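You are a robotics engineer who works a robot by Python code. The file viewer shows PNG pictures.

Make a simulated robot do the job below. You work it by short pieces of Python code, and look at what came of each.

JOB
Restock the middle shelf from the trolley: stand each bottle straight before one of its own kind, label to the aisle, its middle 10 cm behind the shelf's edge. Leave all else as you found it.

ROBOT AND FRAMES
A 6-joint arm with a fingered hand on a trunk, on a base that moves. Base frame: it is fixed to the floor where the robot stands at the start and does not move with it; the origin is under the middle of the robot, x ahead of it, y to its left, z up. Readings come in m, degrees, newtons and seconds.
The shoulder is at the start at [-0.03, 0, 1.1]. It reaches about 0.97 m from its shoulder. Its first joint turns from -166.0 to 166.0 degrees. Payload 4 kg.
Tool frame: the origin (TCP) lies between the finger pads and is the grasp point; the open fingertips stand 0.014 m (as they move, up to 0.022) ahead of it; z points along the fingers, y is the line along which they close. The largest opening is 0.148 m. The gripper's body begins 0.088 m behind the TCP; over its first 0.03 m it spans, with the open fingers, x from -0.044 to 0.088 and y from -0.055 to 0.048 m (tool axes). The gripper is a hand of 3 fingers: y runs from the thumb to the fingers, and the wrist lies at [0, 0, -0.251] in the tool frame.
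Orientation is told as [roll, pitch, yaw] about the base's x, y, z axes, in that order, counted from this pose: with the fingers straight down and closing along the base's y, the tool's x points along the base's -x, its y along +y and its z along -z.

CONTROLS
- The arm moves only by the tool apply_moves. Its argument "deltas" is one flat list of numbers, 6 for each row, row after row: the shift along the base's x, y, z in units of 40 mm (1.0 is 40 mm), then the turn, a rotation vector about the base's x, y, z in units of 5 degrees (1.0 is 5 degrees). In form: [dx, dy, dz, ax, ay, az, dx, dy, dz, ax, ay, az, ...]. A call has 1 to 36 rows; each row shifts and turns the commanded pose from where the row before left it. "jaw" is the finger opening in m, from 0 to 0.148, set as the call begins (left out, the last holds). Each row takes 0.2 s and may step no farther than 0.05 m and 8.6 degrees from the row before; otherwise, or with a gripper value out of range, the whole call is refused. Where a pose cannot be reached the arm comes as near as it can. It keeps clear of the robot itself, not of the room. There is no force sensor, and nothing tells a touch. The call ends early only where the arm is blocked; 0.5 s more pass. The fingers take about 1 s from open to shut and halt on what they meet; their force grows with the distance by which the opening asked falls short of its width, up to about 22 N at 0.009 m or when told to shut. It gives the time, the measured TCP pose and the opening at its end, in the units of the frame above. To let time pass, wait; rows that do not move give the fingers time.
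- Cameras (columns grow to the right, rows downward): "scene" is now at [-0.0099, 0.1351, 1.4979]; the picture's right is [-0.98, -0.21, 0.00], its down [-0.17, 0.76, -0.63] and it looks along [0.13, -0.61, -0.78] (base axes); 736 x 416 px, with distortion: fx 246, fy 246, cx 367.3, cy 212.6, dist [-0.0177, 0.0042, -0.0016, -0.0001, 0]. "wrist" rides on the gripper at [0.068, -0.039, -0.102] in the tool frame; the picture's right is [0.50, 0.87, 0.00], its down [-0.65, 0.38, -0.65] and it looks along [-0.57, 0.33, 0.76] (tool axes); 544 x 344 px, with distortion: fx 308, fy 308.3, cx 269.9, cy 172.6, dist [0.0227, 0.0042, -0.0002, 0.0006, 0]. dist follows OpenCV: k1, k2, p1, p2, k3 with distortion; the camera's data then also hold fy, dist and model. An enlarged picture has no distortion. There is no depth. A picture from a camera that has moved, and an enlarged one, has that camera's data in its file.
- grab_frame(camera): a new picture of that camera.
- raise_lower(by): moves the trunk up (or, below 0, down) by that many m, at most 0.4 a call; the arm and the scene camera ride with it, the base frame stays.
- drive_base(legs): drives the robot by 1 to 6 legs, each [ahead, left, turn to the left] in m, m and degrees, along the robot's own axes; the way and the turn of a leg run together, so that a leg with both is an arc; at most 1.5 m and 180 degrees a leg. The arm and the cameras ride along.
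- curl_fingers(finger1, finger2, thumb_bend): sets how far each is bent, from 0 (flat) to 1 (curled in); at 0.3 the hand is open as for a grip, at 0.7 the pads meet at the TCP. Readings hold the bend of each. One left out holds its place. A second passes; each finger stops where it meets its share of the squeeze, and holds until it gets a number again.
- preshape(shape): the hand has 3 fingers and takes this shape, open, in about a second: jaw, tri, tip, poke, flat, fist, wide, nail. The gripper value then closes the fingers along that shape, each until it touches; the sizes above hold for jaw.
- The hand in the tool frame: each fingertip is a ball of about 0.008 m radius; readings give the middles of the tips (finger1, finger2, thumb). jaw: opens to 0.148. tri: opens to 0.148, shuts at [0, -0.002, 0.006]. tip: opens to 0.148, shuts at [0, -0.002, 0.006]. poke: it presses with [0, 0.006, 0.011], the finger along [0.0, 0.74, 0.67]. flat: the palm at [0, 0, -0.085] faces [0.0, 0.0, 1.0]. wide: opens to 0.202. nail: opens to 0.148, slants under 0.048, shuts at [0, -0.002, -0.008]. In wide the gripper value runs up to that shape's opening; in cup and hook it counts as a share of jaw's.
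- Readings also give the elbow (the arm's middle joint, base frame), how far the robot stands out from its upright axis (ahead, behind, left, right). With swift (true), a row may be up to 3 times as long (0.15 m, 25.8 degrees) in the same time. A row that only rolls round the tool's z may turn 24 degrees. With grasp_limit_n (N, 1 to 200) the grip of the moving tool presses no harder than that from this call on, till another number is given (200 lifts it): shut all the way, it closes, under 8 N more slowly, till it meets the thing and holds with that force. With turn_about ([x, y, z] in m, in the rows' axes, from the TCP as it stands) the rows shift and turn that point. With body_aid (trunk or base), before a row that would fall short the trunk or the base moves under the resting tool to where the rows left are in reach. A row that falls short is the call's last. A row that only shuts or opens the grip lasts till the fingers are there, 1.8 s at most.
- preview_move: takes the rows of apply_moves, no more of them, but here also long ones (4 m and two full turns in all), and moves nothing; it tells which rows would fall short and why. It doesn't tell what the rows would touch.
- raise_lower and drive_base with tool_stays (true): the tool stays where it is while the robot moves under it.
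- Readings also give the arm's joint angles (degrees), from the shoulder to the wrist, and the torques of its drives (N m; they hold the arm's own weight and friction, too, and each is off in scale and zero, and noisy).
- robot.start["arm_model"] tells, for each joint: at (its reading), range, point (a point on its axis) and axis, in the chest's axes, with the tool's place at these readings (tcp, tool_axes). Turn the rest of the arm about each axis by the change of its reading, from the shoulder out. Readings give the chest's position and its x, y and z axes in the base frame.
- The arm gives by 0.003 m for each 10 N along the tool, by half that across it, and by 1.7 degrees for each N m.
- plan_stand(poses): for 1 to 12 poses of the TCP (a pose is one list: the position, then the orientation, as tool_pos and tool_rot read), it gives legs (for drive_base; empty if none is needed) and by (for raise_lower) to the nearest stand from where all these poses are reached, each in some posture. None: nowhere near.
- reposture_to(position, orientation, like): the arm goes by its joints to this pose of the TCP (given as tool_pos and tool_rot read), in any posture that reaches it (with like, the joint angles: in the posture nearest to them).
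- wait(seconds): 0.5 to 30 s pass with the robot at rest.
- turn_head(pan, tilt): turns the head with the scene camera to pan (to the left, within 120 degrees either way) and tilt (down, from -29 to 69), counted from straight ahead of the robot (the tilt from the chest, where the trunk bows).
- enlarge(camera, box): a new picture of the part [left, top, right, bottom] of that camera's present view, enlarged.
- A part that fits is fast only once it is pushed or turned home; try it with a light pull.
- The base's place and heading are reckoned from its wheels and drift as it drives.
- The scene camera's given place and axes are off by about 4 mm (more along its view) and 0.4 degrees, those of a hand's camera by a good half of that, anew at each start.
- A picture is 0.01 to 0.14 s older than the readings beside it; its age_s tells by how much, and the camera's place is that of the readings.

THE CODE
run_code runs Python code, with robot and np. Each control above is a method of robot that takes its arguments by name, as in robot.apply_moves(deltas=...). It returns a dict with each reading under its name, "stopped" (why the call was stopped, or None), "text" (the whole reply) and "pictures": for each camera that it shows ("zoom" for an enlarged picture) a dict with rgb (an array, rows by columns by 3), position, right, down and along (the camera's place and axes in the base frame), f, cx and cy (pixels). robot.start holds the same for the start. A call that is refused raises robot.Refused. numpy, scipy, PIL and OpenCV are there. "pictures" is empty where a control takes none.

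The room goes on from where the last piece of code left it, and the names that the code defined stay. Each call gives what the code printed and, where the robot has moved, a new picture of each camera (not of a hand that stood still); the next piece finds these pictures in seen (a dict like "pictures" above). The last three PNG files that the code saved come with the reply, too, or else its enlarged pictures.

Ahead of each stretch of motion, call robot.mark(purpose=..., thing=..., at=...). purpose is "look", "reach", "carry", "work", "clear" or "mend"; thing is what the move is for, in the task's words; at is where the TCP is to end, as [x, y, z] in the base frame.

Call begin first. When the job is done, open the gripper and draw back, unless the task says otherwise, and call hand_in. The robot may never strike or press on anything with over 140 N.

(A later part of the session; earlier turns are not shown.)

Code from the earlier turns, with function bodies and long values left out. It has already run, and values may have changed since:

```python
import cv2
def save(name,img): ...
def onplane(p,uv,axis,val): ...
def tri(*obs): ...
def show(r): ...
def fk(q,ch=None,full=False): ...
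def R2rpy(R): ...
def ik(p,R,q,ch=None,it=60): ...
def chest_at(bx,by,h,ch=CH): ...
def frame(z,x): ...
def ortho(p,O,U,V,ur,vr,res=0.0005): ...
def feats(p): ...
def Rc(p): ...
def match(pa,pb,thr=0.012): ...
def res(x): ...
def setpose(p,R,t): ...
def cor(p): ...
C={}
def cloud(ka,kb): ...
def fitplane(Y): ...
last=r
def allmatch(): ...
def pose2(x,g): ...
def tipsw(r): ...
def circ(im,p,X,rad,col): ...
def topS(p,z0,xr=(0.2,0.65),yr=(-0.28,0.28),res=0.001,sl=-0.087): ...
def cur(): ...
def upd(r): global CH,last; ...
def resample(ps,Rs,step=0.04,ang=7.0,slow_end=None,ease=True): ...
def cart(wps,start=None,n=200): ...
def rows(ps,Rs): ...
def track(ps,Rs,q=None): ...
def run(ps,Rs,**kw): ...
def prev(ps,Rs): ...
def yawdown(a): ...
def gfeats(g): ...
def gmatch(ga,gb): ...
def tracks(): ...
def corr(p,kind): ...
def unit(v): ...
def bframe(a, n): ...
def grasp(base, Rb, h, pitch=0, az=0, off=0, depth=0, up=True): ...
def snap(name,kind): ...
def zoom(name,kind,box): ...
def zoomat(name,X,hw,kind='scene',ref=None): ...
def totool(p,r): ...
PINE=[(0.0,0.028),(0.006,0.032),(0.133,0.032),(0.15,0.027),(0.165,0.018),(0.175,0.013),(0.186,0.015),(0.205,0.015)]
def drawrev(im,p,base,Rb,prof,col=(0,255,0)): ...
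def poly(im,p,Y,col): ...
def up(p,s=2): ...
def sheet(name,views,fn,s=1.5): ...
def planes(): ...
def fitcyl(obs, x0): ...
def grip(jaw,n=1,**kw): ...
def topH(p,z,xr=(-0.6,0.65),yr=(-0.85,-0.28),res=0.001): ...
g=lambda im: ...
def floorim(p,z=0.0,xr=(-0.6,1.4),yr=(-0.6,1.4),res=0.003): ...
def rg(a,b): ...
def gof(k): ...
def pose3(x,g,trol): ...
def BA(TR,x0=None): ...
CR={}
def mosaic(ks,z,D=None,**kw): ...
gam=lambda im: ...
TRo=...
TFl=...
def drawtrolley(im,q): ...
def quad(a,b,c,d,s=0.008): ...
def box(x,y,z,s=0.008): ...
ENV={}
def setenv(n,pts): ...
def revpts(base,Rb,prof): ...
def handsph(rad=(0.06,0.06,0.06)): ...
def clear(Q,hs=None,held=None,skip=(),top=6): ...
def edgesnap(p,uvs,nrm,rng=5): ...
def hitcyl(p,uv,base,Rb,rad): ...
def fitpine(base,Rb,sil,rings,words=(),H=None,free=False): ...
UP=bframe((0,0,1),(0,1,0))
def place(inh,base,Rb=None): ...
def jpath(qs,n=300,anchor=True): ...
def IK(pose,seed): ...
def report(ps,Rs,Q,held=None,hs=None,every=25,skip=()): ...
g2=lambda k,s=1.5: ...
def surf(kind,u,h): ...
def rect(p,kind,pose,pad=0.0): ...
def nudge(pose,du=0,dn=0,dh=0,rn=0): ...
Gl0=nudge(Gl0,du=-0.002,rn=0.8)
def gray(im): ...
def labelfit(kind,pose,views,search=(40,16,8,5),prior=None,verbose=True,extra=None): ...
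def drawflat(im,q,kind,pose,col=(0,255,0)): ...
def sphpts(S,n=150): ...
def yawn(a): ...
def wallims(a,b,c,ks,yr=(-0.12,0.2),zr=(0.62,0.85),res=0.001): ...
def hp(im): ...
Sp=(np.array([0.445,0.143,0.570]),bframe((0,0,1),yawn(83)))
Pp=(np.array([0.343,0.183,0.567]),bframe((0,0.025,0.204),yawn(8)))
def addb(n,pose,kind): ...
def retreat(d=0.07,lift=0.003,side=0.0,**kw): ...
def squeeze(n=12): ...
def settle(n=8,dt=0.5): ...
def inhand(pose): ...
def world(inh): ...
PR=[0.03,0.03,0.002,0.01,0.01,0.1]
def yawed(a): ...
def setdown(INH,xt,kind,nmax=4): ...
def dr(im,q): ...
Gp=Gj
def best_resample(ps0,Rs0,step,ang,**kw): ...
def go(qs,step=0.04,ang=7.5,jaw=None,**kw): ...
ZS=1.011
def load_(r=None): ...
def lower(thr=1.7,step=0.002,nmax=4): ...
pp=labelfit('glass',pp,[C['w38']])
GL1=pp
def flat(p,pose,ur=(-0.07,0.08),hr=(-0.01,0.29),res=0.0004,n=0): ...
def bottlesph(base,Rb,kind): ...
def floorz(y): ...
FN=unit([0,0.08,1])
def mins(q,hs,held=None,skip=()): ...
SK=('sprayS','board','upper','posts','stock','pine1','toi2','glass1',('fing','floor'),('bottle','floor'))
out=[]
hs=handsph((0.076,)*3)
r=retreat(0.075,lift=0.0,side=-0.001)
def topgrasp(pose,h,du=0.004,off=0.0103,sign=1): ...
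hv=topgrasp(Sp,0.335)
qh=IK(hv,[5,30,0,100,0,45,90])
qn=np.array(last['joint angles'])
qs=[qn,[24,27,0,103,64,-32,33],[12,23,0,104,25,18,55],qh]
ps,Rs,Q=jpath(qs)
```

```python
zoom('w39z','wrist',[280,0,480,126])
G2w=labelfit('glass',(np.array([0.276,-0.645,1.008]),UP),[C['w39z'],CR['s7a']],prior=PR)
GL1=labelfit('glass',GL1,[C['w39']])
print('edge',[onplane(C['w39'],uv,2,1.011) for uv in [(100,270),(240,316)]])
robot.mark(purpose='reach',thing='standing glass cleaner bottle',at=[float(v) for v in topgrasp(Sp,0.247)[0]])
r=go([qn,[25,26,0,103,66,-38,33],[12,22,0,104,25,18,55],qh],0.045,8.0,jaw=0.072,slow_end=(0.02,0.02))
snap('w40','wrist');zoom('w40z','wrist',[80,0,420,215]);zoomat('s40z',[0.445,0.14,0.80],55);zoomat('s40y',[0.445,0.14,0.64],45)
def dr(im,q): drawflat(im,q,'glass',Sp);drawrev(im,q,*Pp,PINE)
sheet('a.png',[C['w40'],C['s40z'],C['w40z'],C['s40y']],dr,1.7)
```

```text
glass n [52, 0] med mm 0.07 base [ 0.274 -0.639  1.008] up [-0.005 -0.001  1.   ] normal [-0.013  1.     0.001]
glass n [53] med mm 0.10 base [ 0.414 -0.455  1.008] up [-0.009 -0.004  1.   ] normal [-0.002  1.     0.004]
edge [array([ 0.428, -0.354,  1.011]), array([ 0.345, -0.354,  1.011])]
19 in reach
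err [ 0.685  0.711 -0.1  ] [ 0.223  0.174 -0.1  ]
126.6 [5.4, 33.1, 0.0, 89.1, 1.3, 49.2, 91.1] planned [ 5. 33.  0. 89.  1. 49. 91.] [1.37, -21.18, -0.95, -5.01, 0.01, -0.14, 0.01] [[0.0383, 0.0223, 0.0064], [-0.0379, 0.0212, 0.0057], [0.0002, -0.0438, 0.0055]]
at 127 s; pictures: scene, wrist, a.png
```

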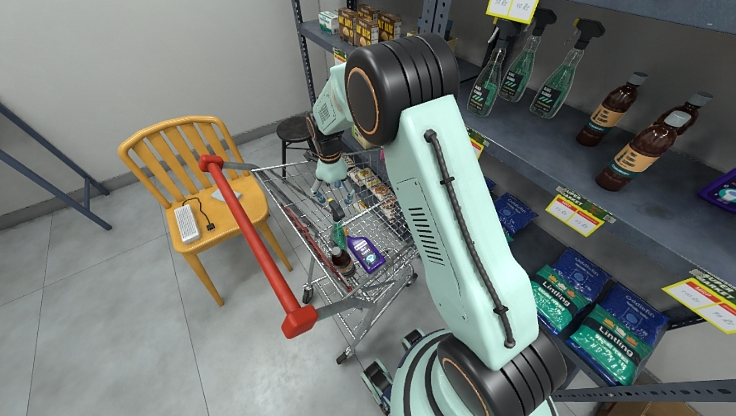

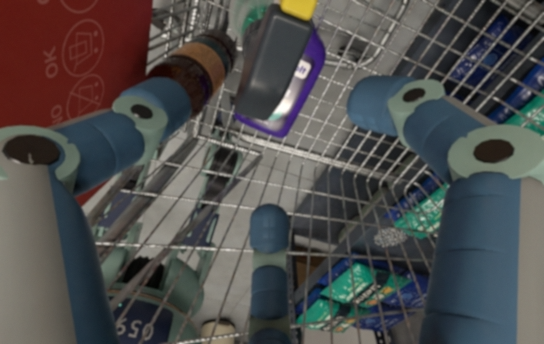

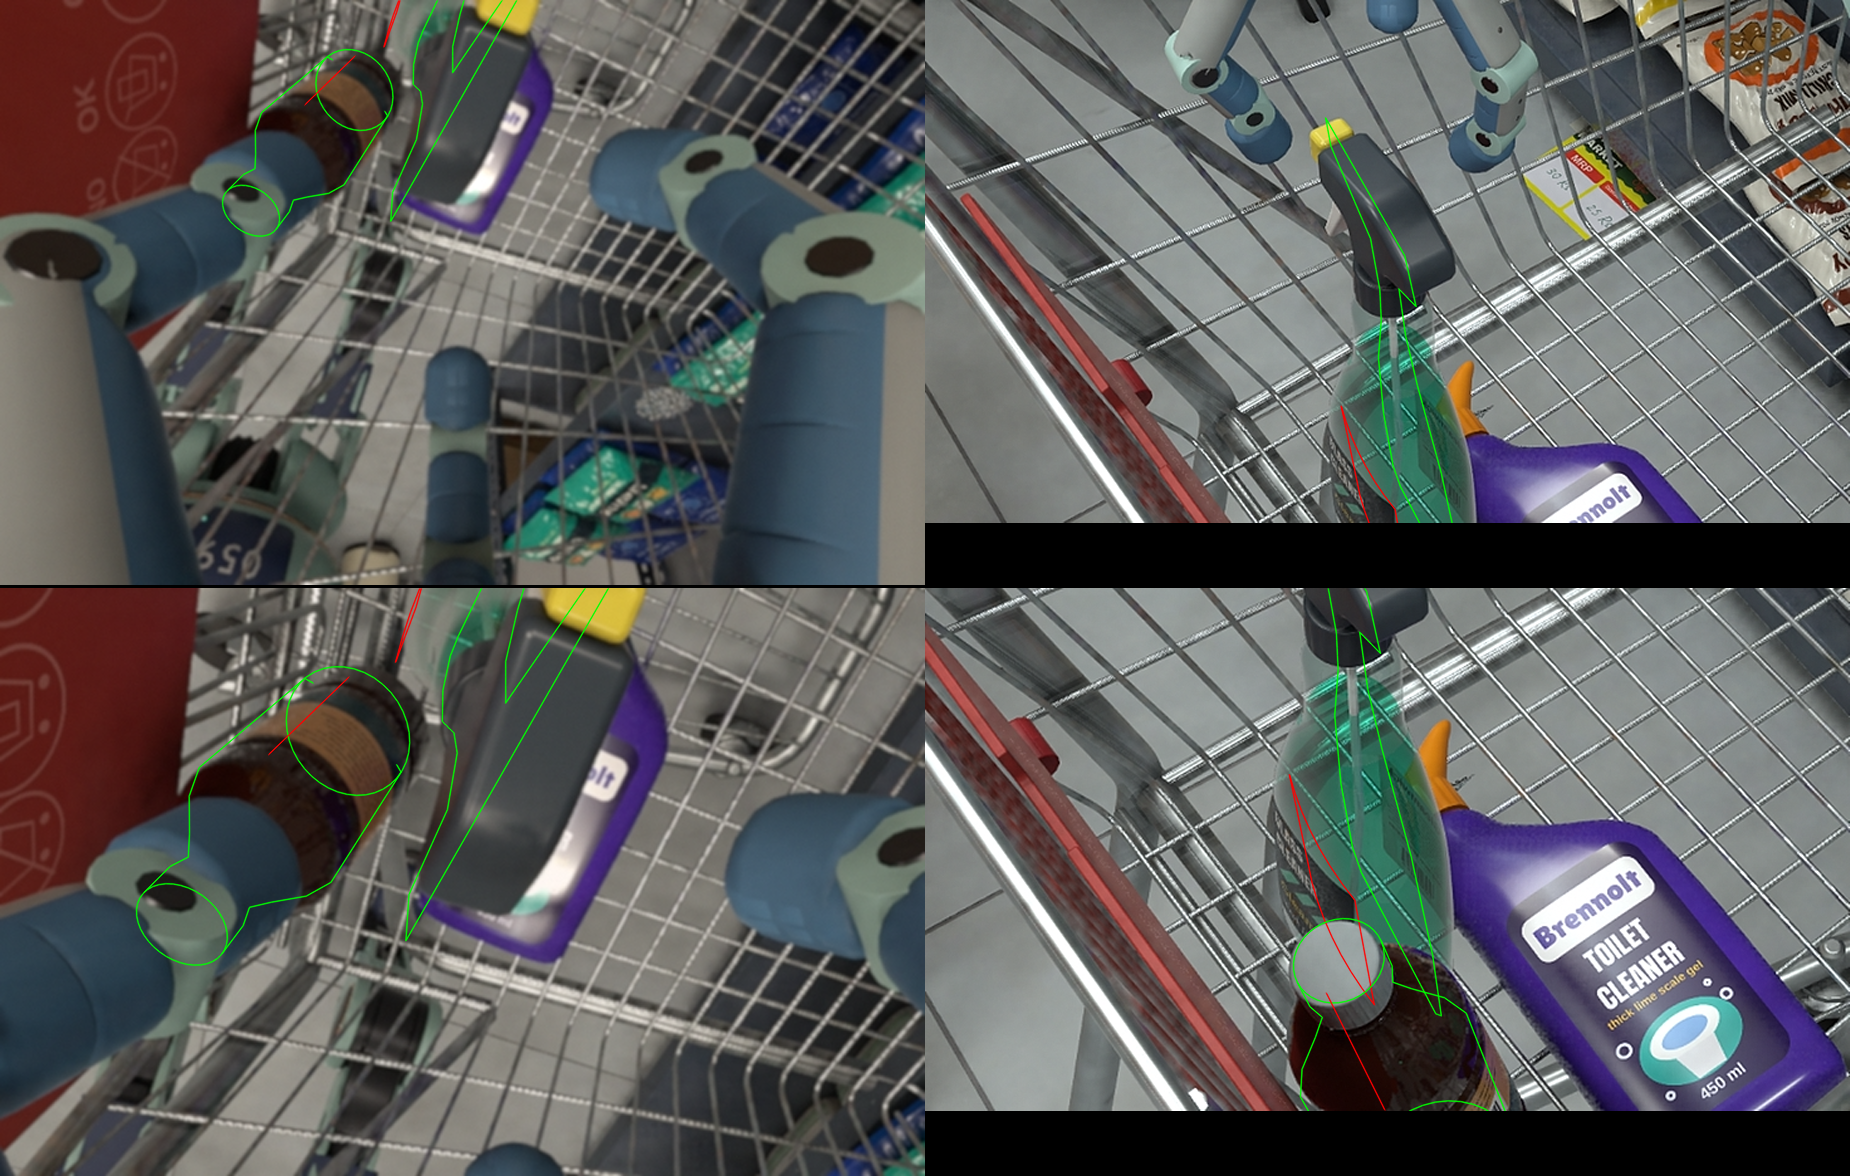

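```python
s=1.7*544/736
A1=tri((C['w40z'],(590/1.7,(641-588)/1.7)),(C['s40z'],((1342-925)/s,138/s)),(C['w6z'],(447,122)));print(A1)
A2=tri((C['w40z'],(468/1.7,(895-588)/1.7)),(C['s40z'],((1432-925)/s,268/s)));print(A2)
A1=tri((C['w40z'],(590/1.7,(641-588)/1.7)),(C['s40z'],((1342-925)/s,138/s)));print(A1)
ud=A1[0]-A2[0];print(np.degrees(np.arctan2(ud[1],ud[0])))
upv=unit([0,-0.07,1]);yaw=np.degrees(np.arctan2(ud[1],ud[0]))
Rb=bframe(upv,yawn(90+yaw));Sp=(A1[0]-Rb@[0.037,0,0.275],Rb);print(Sp)
GLA=np.array([(-0.038,0),(-0.045,0.01),(-0.045,0.06),(-0.036,0.12),(-0.021,0.16),(-0.02,0.2),(-0.016,0.21),(-0.016,0.245),(-0.037,0.248),(-0.035,0.263),(-0.005,0.277),(0.037,0.275),(0.05,0.274),(0.05,0.257),(0.018,0.245),(0.016,0.21),(0.02,0.2),(0.021,0.16),(0.036,0.12),(0.045,0.06),(0.045,0.01),(0.038,0),(-0.038,0)])
def dr(im,q):
    drawflat(im,q,'glass',Sp);th=np.linspace(0,2*np.pi,40)
    for h,a_,b_ in [(0.004,0.04,0.022),(0.06,0.046,0.026),(0.12,0.036,0.024),(0.21,0.016,0.016)]: poly(im,q,Sp[0]+np.c_[a_*np.cos(th),b_*np.sin(th),h+0*th]@Sp[1].T,(255,255,0))
sheet('a.png',[C['w40z'],C['s40z'],C['w23'],C['s40y'],C['z2'],C['z14']],dr,1.6)
```

```text
(array([0.486, 0.137, 0.839]), array([0.003, 0.003, 0.005]))
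(array([0.419, 0.134, 0.823]), array([0., 0.]))
(array([0.487, 0.135, 0.84 ]), array([0., 0.]))
0.846257209059401
(array([0.45 , 0.153, 0.566]), array([[ 1.   , -0.015,  0.   ],
       [ 0.015,  0.997, -0.07 ],
       [ 0.001,  0.07 ,  0.998]]))
at 127 s; pictures: a.png
```

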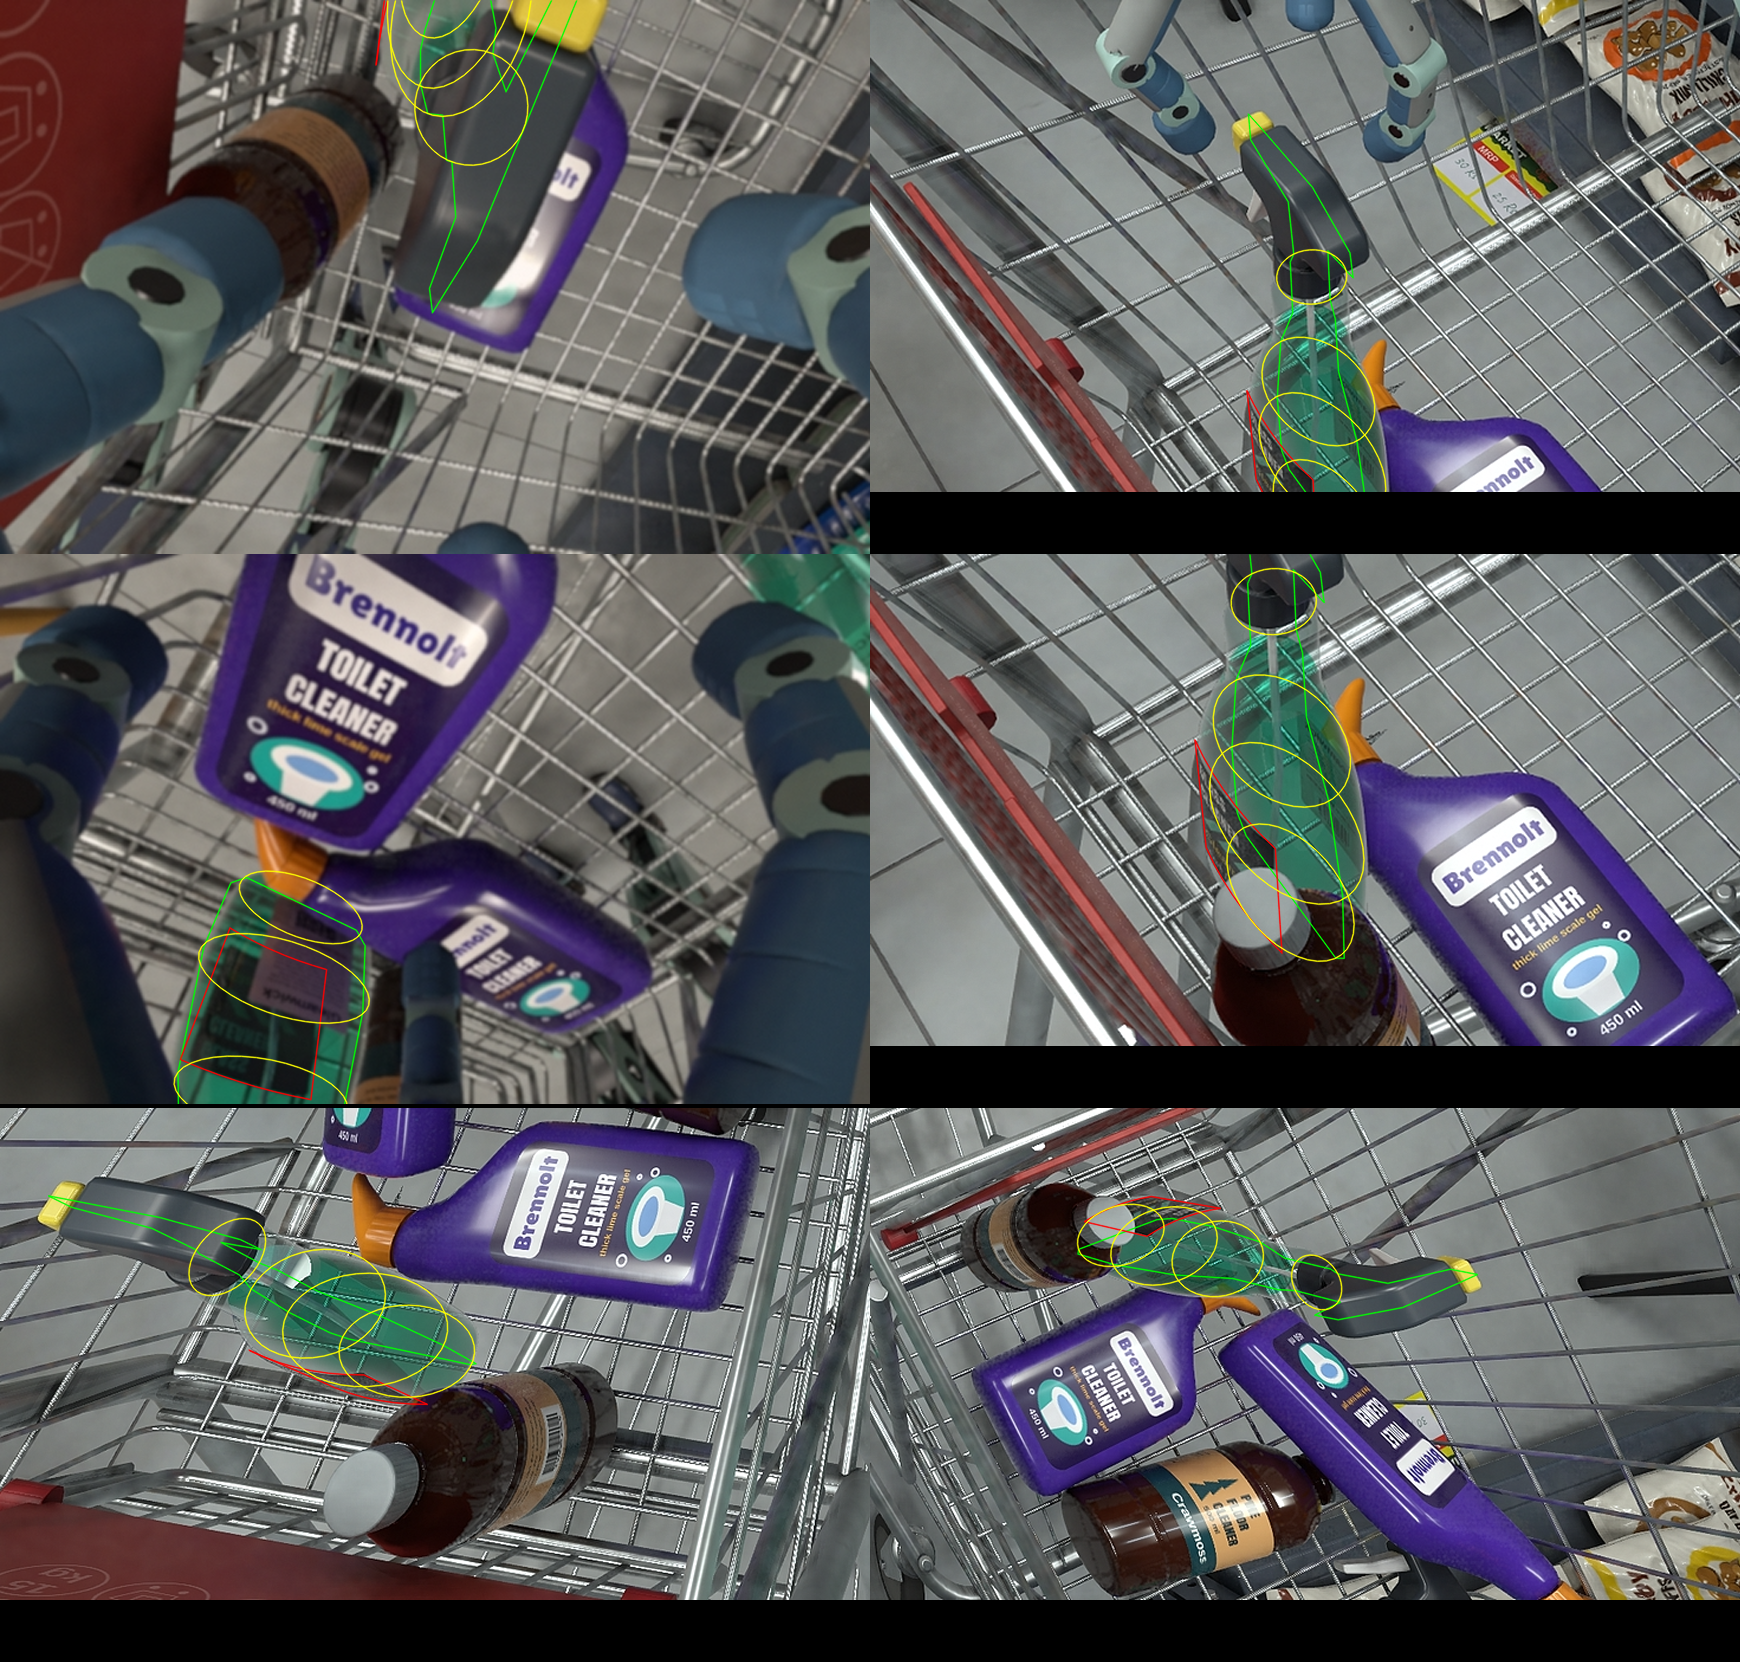

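```python
GT=topgrasp(Sp,0.246,du=0.003,off=0.011);print(GT)
robot.mark(purpose='reach',thing='standing glass cleaner bottle',at=[float(v) for v in GT[0]])
ps,Rs=resample(*cart([(GT[0]-GT[1][:,2]*0.055,GT[1]),GT]),step=0.018,ang=3,slow_end=(0.03,0.012))
Q,E=track(ps,Rs);addb('sprayS',Sp,'glass');clear(Q,handsph((0.044,)*3))
r=run(ps,Rs);print(r['clock'],r['fingertips'],r['joint torques'])
snap('w41','wrist');zoomat('s41z',[0.445,0.14,0.80],50)
if r['stopped'] is None and np.linalg.norm(np.array(r['tool_pos'])-GT[0])<0.005:
    r=squeeze();show(r)
snap('w42','wrist');zoomat('s42z',[0.445,0.14,0.80],50)
sheet('a.png',[C['w41'],C['s41z'],C['w42'],C['s42z']],lambda im,q:drawflat(im,q,'glass',Sp),1.5)
```

```text
(array([0.453, 0.125, 0.81 ]), array([[ 1.   ,  0.015, -0.   ],
       [ 0.015, -0.997,  0.07 ],
       [ 0.001, -0.07 , -0.998]]))
clear: fing-sprayS 8@8, hand-sprayS 53@9, hand-far 67@9, fing-rear 86@9, fing-far 86@9, fing-pineS 100@9
err [-0.567 -0.151 -0.668] [-0.303 -0.045  0.053]
128.6 [[0.0383, 0.0223, 0.0064], [-0.0379, 0.0212, 0.0057], [0.0002, -0.0438, 0.0055]] [1.35, -22.61, -0.88, -4.82, 0.11, -0.2, -0.05]
130.5 [[0.0178, 0.0106, 0.0059], [-0.0162, 0.0096, 0.0074], [-0.0004, -0.029, 0.0054]] [0.63, 0.64, 0.59] 0.0298
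131.0 [[0.0143, 0.0095, 0.0064], [-0.0102, 0.0085, 0.0069], [0.0, -0.0301, 0.0079]] [0.65, 0.67, 0.59] 0.0257
131.5 [[0.0082, 0.0073, 0.0033], [-0.0036, 0.0061, 0.0051], [-0.0008, -0.0289, 0.0055]] [0.7, 0.71, 0.59] 0.0247
132.0 [[0.0075, 0.0072, 0.0027], [-0.0026, 0.0069, 0.0059], [-0.0001, -0.0284, 0.0058]] [0.7, 0.71, 0.59] 0.025
stopped None
clock 132.0
tool_pos [0.4522, 0.1232, 0.8091]
tool_rot [-3.7, 0.1, -179.2]
finger_gap 0.025
bend [0.7, 0.71, 0.59]
joint angles [7.6, 43.4, 0.0, 87.9, 7.4, 40.7, 76.1]
joint torques [1.79, -23.65, -1.23, -5.44, -0.11, -0.2, -0.08]
elbow [0.2014, 0.1468, 1.3007]
robot x, y, heading [-0.0853, 0.1824, 0.2]
trunk travel left (down, up) [-0.251, 0.065]
chest position [-0.1435, 0.1834, 1.1048]
head pan, tilt [-34.9, 52.1]
at 132 s; pictures: scene, wrist, a.png
```

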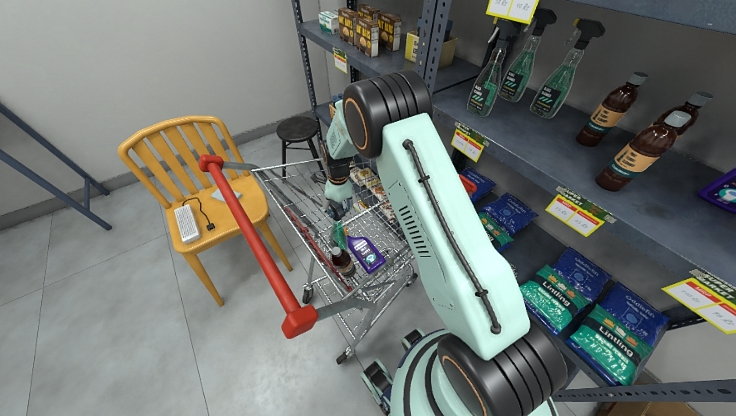

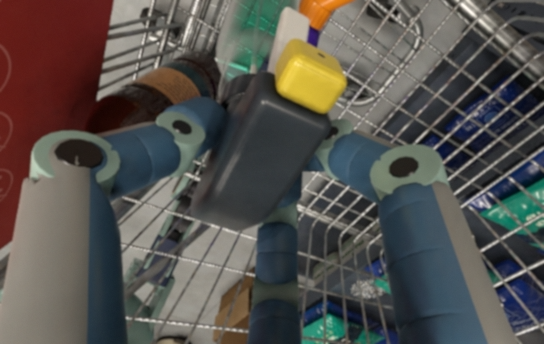

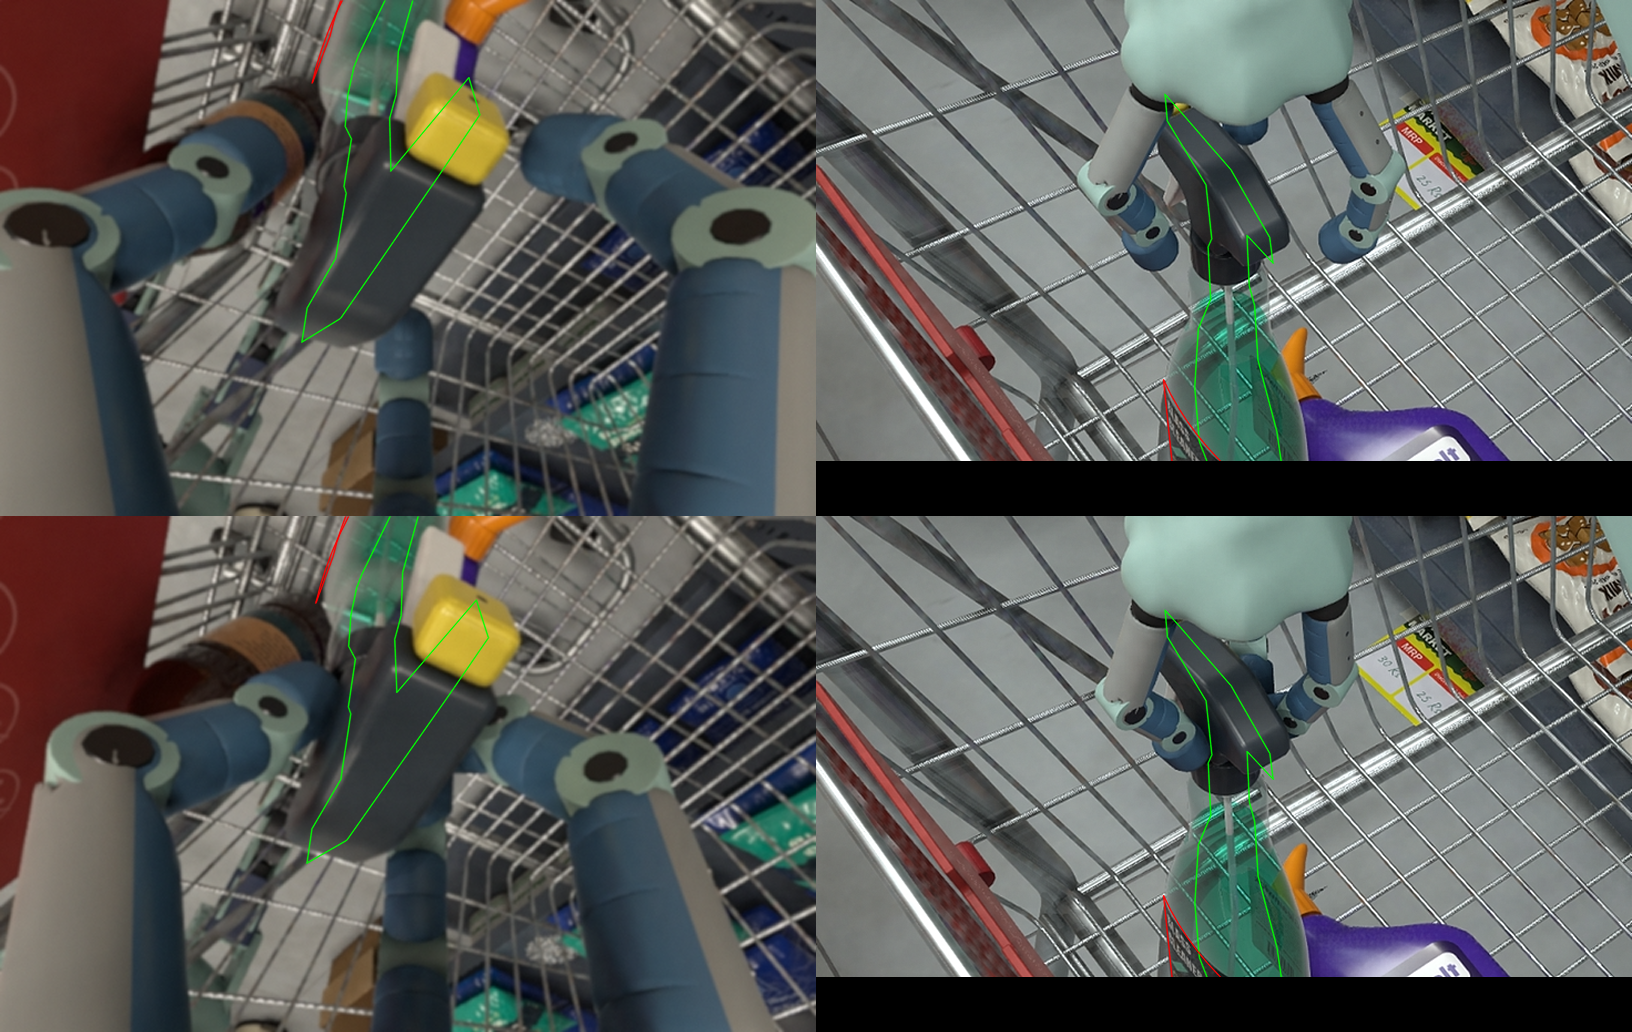

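```python
p0,R0c=cur();IS=inhand(Sp)
robot.mark(purpose='carry',thing='standing glass cleaner bottle, to turn its label to the hand',at=[0.48,-0.01,0.83])
ps,Rs=resample(*cart([(p0-R0c[:,2]*0.018,R0c)]),step=0.006)
r=run(ps,Rs);print(r['clock'],r['fingertips'],r['bend'],r['joint torques'])
snap('w43','wrist');zoomat('s43z',[0.445,0.14,0.74],60)
sheet('a.png',[C['w42'],C['w43'],C['s42z'],C['s43z']],lambda im,q:drawflat(im,q,'glass',world(IS) if q['position'][2]>1.4 and q['f']<1700 or abs(q['position'][2]-C['w43']['position'][2])<1e-4 else Sp),1.5)
```

```text
err [1.315 2.762 1.538] [-0.101  0.099 -0.   ]
133.3 [[0.0086, 0.0059, 0.0022], [-0.0033, 0.006, 0.0049], [0.0002, -0.0292, 0.0058]] [0.7, 0.71, 0.59] [1.12, -24.96, -0.94, -5.94, -0.1, -0.07, -0.01]
at 133 s; pictures: scene, wrist, a.png
```

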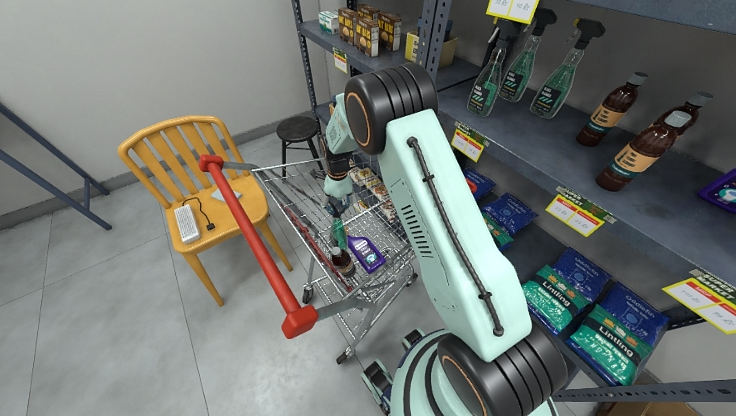

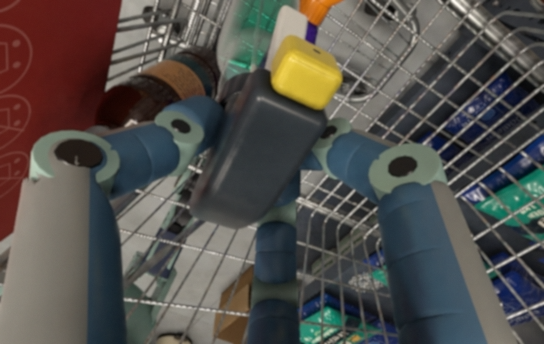

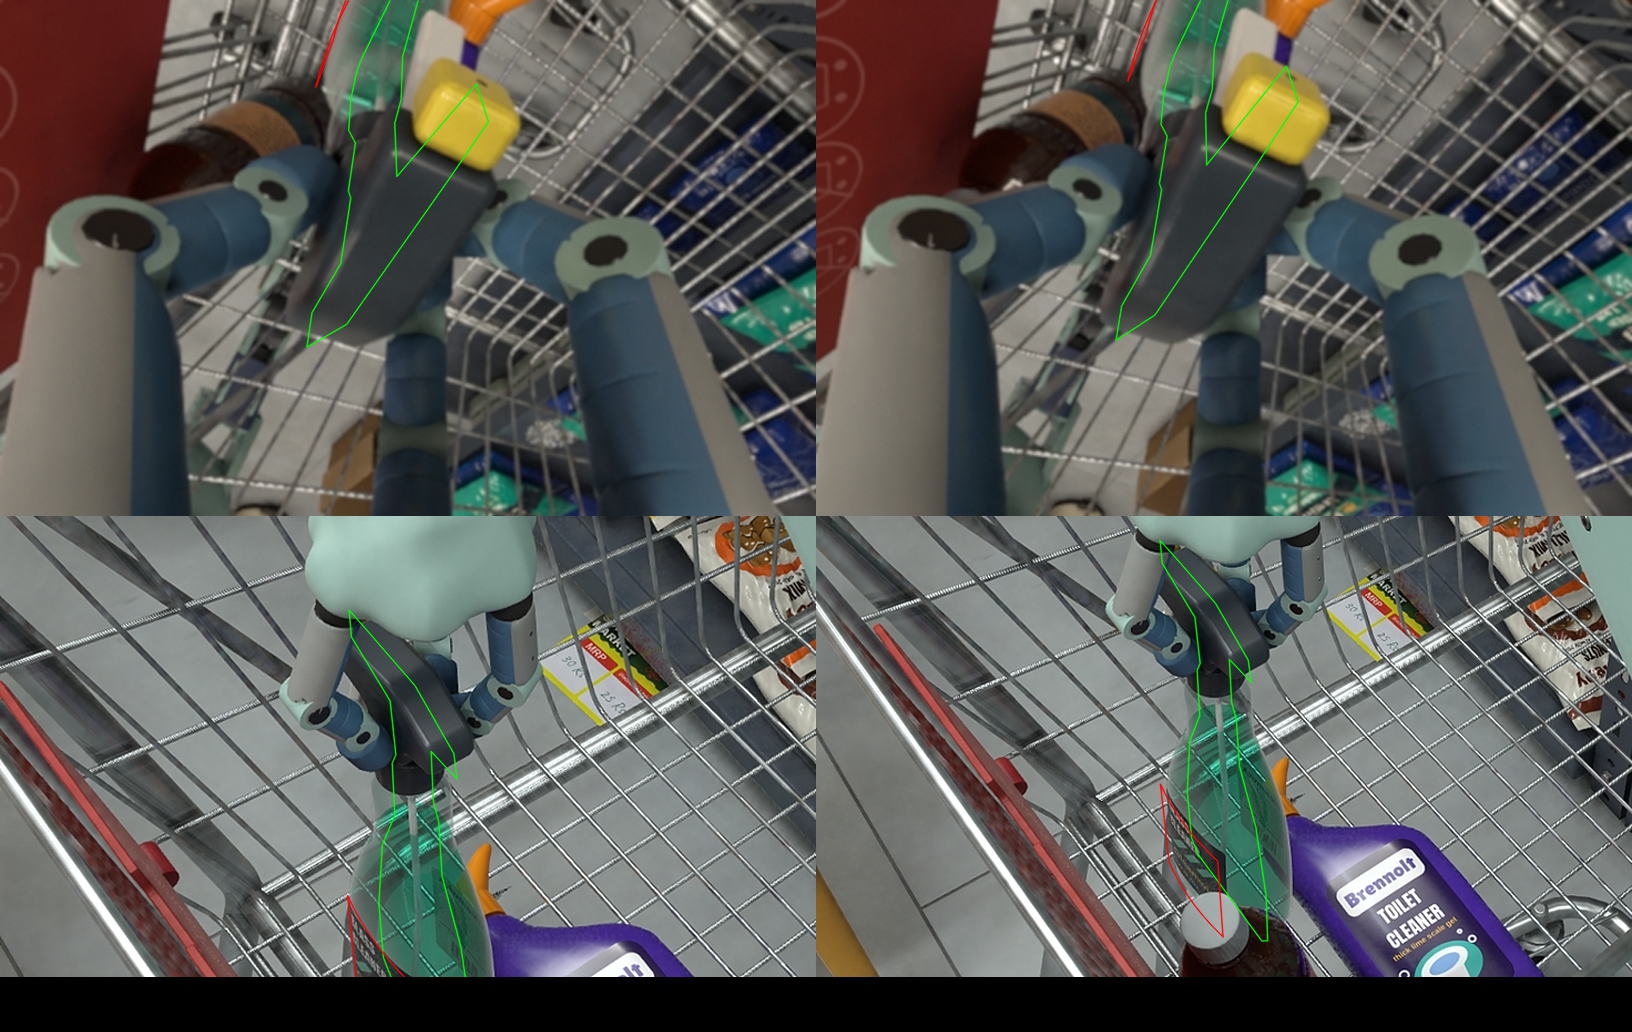

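```python
del ENV['sprayS']
ZP=np.array([0.478,-0.012,floorz(-0.012)]);AZ=230
def sp(base,az,upv): return place(IS,base,bframe(upv,yawn(az)))
wps=[sp((0.452,0.148,0.625),95,(0,-0.05,1)),sp((0.456,0.115,0.648),125,(0,-0.02,1)),sp((0.468,0.04,0.648),185,(0,0.02,1)),sp(ZP+[0,0.002,0.04],222,(0,0.05,1)),sp(ZP+[0,0,0.007],AZ,(0,0.06,1))]
ps,Rs=resample(*cart(wps),step=0.022,ang=7.5,slow_end=(0.012,0.008))
Q,E=track(ps,Rs);print(len(ps),E.max(),Q[-1]);clear(Q,handsph((0.03,0.01,0.01)),bottlesph(*IS,'glass'));t=prev(ps,Rs);print(t[:100])
if t.startswith('every'):
    r=run(ps,Rs);print(r['clock'],r['fingertips'],r['joint angles'],r['joint torques'])
    snap('w44','wrist');zoomat('s44z',ZP+[0,0,0.12],55)
def dr2(pose):
    def dr(im,q):
        drawflat(im,q,'glass',pose);th=np.linspace(0,2*np.pi,40)
        for h,a_,b_ in [(0.004,0.04,0.022),(0.06,0.046,0.026),(0.12,0.036,0.024),(0.21,0.016,0.016)]: poly(im,q,pose[0]+np.c_[a_*np.cos(th),b_*np.sin(th),h+0*th]@pose[1].T,(255,255,0))
    return dr
sheet('a.png',[C['w44'],C['s44z']],dr2(world(IS)),1.7)
```

```text
25 5.506188302326132e-06 [ 14.751  47.211   0.     75.028  -1.056  48.262 -63.699]
clear: bottle-A 6@0, bottle-floor 9@24, bottle-pineS 39@0, bottle-rear 47@0, fing-far 47@24, bottle-far 55@24
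every row is in reach
fingertips at the last pose, as now bent (base frame): [[0.482, 0.023, 0.828],
err [-0.244 -0.65  -0.111] [ 0.049  0.176 -0.057]
138.4 [[0.0084, 0.006, 0.0035], [-0.0027, 0.0054, 0.0048], [-0.0004, -0.0301, 0.0066]] [14.9, 47.2, 0.0, 75.1, -1.0, 48.4, -63.8] [2.03, -27.11, -0.67, -6.78, -0.3, -0.1, -0.01]
at 138 s; pictures: scene, wrist, a.png
```

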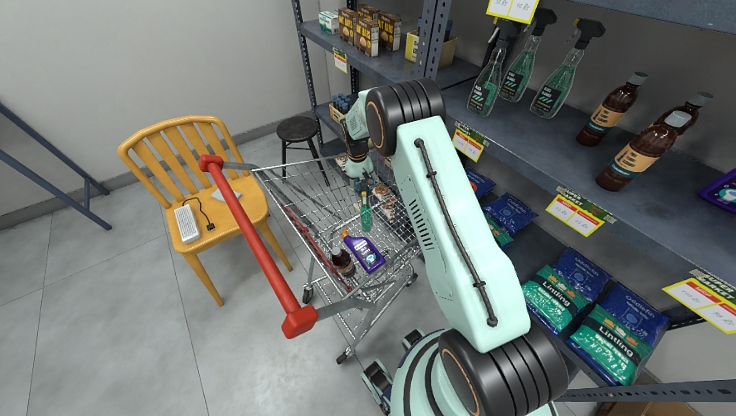

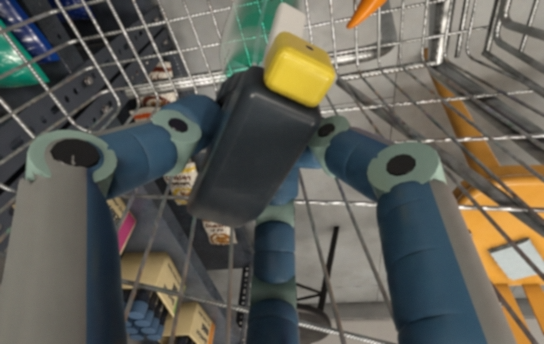

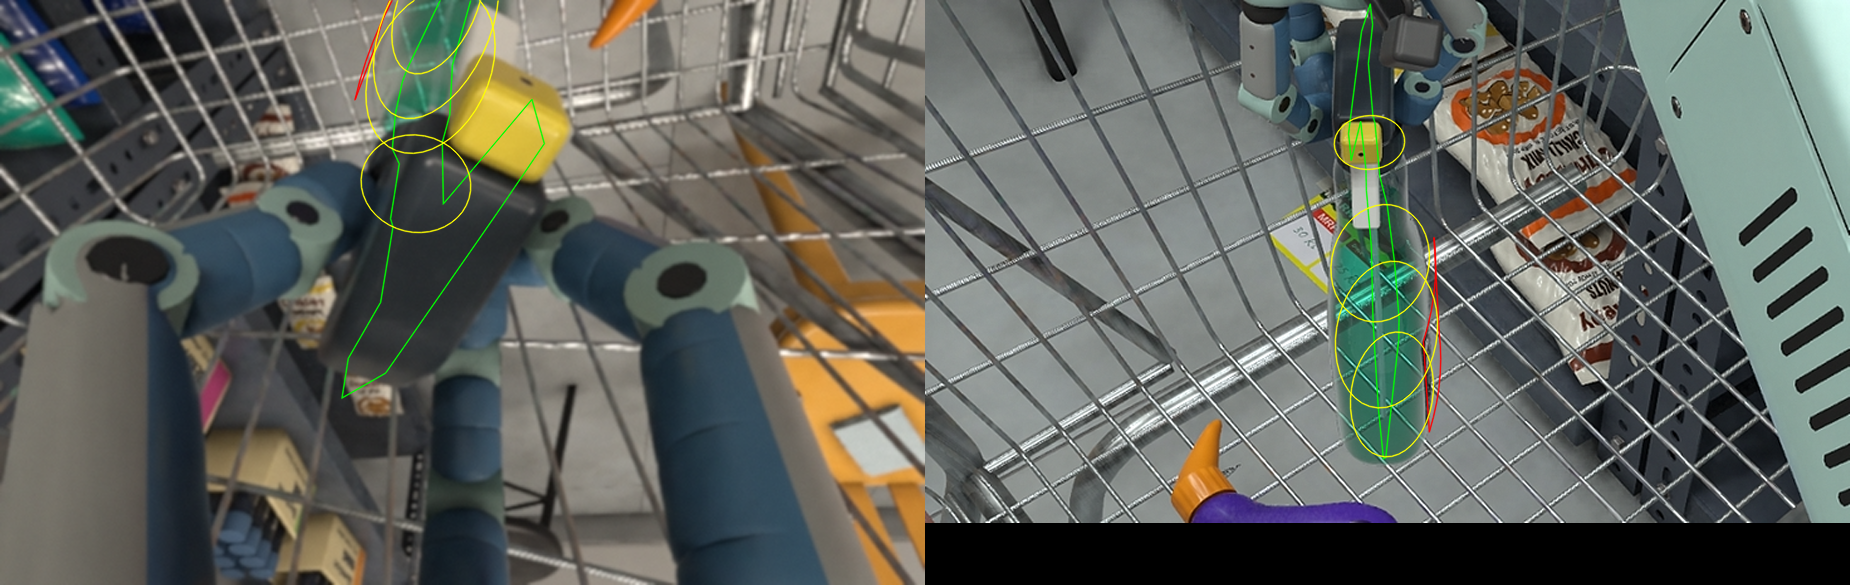

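```python
t0=np.array(last['joint torques'])
for i,st in enumerate([0.004,0.003,0.003,0.002]):
    r=upd(robot.apply_moves(deltas=[0,0,-st/0.04,0,0,0]));t=np.array(r['joint torques']);print(r['clock'],r['tool_pos'],t,world(IS)[0])
    if (t[1]-t0[1])/2.8+(t[3]-t0[3])/1.4>1.3: break
snap('w45','wrist');zoomat('s45z',ZP+[0,0,0.12],55)
sheet('a.png',[C['w45'],C['s45z']],dr2(world(IS)),1.7)
```

```text
139.1 [0.4853, 0.0132, 0.8257] [  1.9  -26.7   -1.08  -6.54  -0.22  -0.12  -0.01] [ 0.478 -0.013  0.582]
139.6 [0.4841, 0.0132, 0.8249] [  1.79 -26.02  -1.25  -6.02  -0.31   0.04  -0.02] [ 0.477 -0.013  0.581]
140.2 [0.4836, 0.013, 0.824] [  1.99 -22.2   -1.13  -4.12  -0.34  -0.02   0.04] [ 0.476 -0.013  0.58 ]
at 140 s; pictures: scene, wrist, a.png
```

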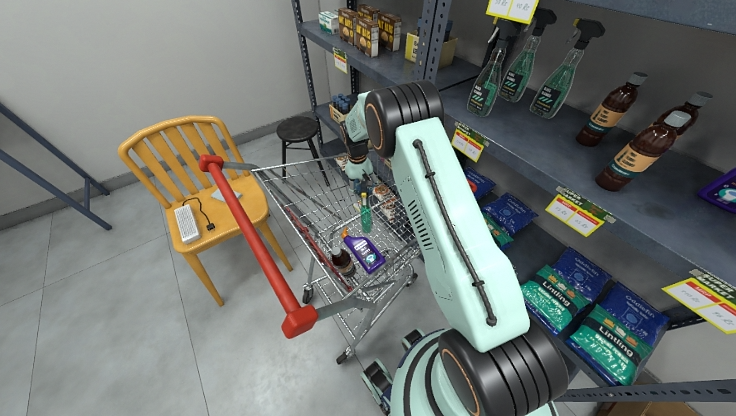

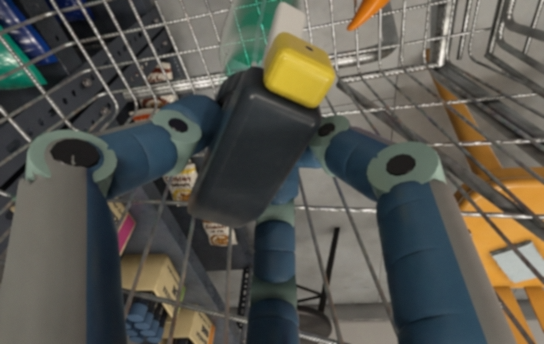

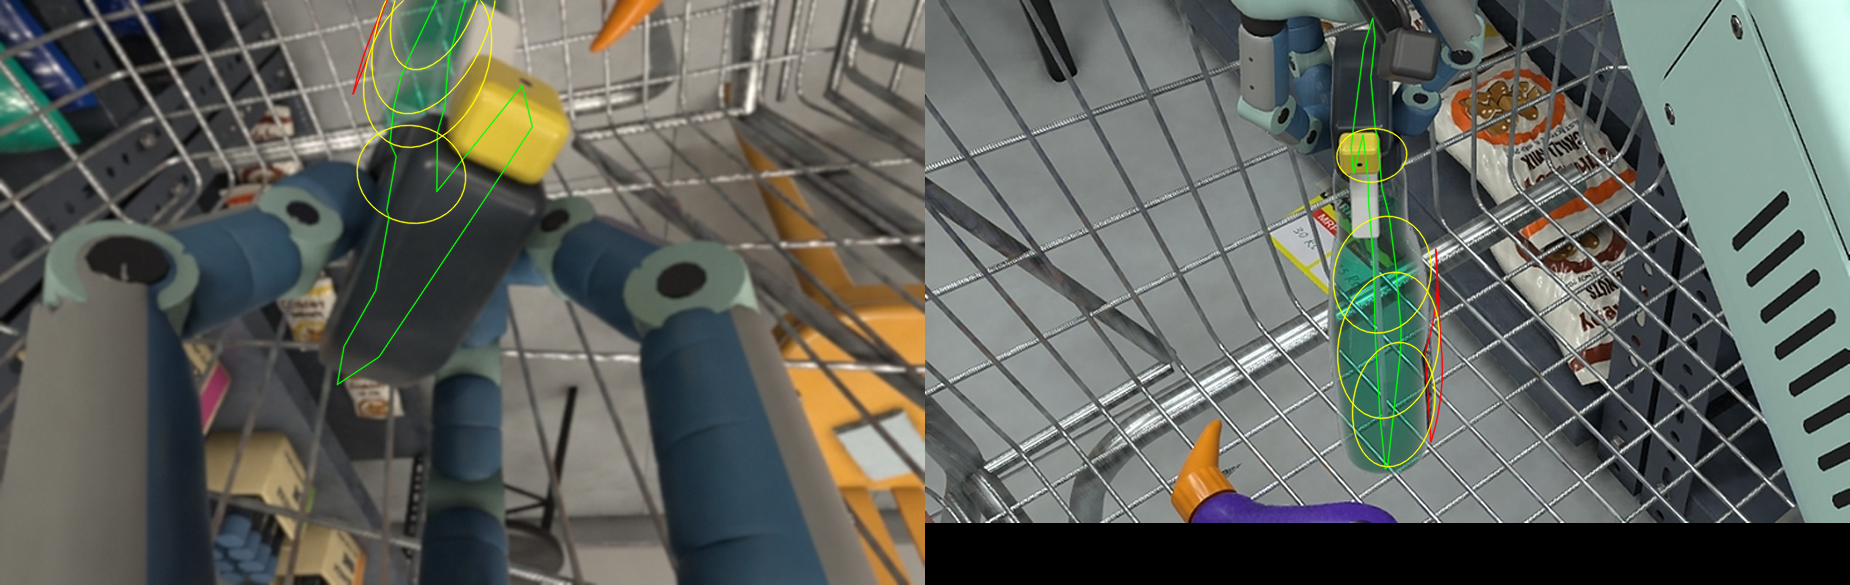

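```python
robot.mark(purpose='clear',thing='standing glass cleaner bottle',at=[float(v) for v in cur()[0]+[0,0,0.07]])
Sp=world(IS)
r=grip(0.085,n=2);print(r['clock'],r['fingertips'],r['joint torques'])
snap('w46','wrist');zoomat('s46z',ZP+[0,0,0.12],55)
sheet('a.png',[C['w46'],C['s46z']],dr2(Sp),1.7)
```

```text
141.6 [[0.0432, 0.0252, 0.0064], [-0.0438, 0.0246, 0.0064], [0.0007, -0.051, 0.0053]] [2.01, -23.67, -1.16, -5.23, -0.12, -0.06, 0.01]
at 142 s; pictures: scene, wrist, a.png
```

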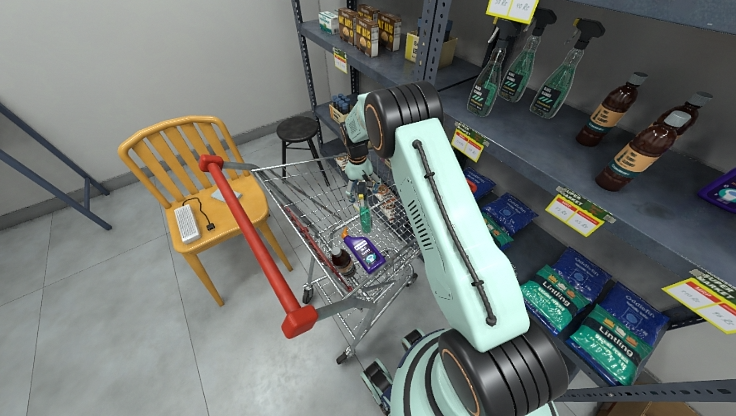

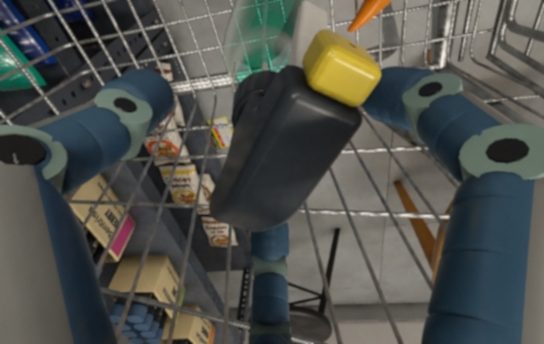

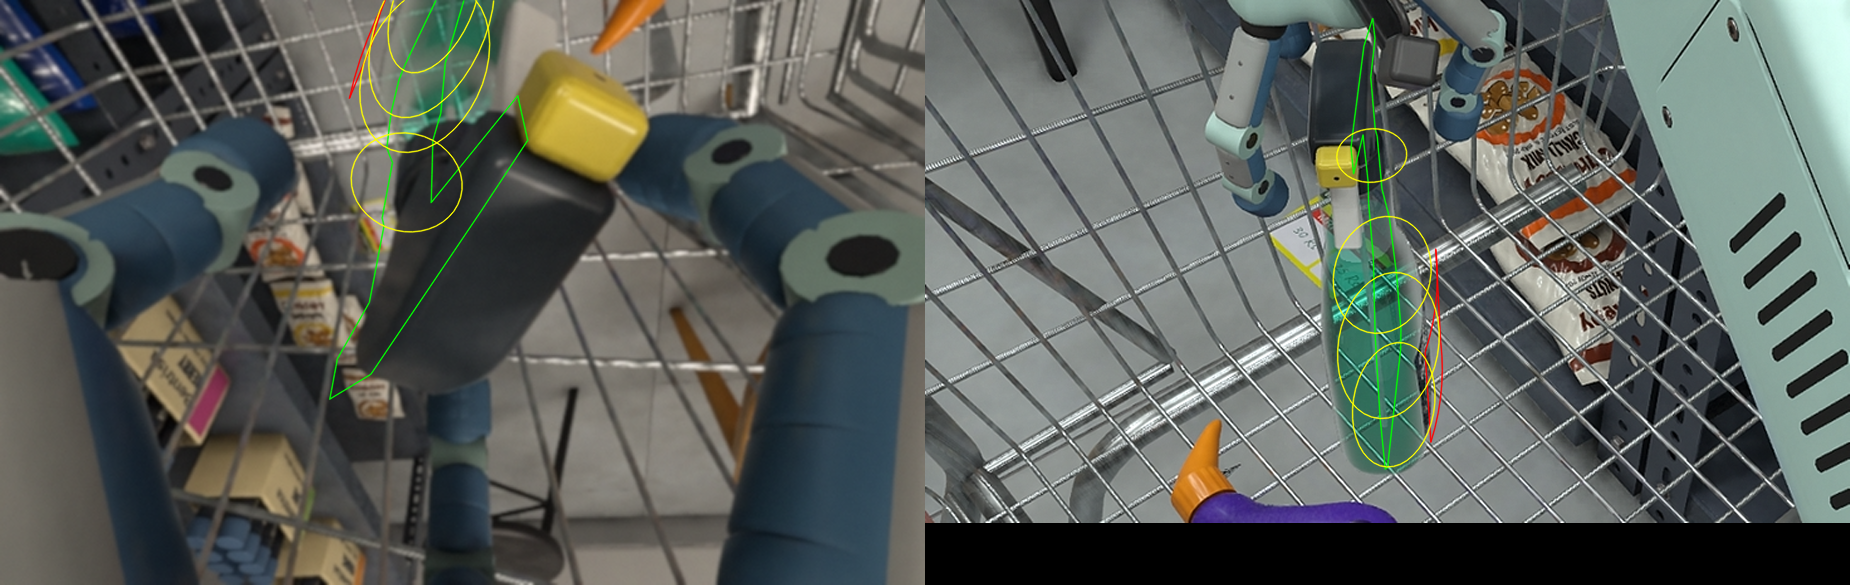

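```python
import inspect
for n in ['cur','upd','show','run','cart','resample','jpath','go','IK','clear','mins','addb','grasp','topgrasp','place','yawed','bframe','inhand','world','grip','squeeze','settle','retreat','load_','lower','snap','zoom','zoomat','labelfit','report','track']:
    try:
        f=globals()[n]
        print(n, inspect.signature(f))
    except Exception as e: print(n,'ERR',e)
print(list(ENV.keys()))
print(Sp)
snap('s100','scene'); snap('w100','wrist')
show()
```

```text
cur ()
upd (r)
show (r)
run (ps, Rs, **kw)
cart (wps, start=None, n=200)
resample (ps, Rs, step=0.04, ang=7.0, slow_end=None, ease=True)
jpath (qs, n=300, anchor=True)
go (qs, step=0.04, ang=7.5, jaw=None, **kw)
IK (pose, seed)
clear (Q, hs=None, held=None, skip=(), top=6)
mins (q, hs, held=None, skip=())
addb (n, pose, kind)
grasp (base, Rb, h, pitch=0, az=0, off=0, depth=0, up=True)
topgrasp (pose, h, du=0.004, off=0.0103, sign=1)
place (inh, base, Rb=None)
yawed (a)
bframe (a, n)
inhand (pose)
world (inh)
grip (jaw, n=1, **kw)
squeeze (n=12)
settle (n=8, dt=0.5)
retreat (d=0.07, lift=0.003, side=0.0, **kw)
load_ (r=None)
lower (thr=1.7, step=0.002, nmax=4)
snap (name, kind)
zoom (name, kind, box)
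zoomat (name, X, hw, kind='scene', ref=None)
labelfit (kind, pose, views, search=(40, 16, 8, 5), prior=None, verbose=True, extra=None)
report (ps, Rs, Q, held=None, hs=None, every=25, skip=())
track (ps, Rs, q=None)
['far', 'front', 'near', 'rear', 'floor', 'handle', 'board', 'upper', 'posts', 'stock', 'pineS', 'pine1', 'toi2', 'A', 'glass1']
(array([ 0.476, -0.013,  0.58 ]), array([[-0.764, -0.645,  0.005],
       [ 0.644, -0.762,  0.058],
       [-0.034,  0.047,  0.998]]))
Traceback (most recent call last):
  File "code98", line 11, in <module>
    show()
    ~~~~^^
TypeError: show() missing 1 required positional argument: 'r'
at 142 s; pictures: none, as the robot has not moved
```

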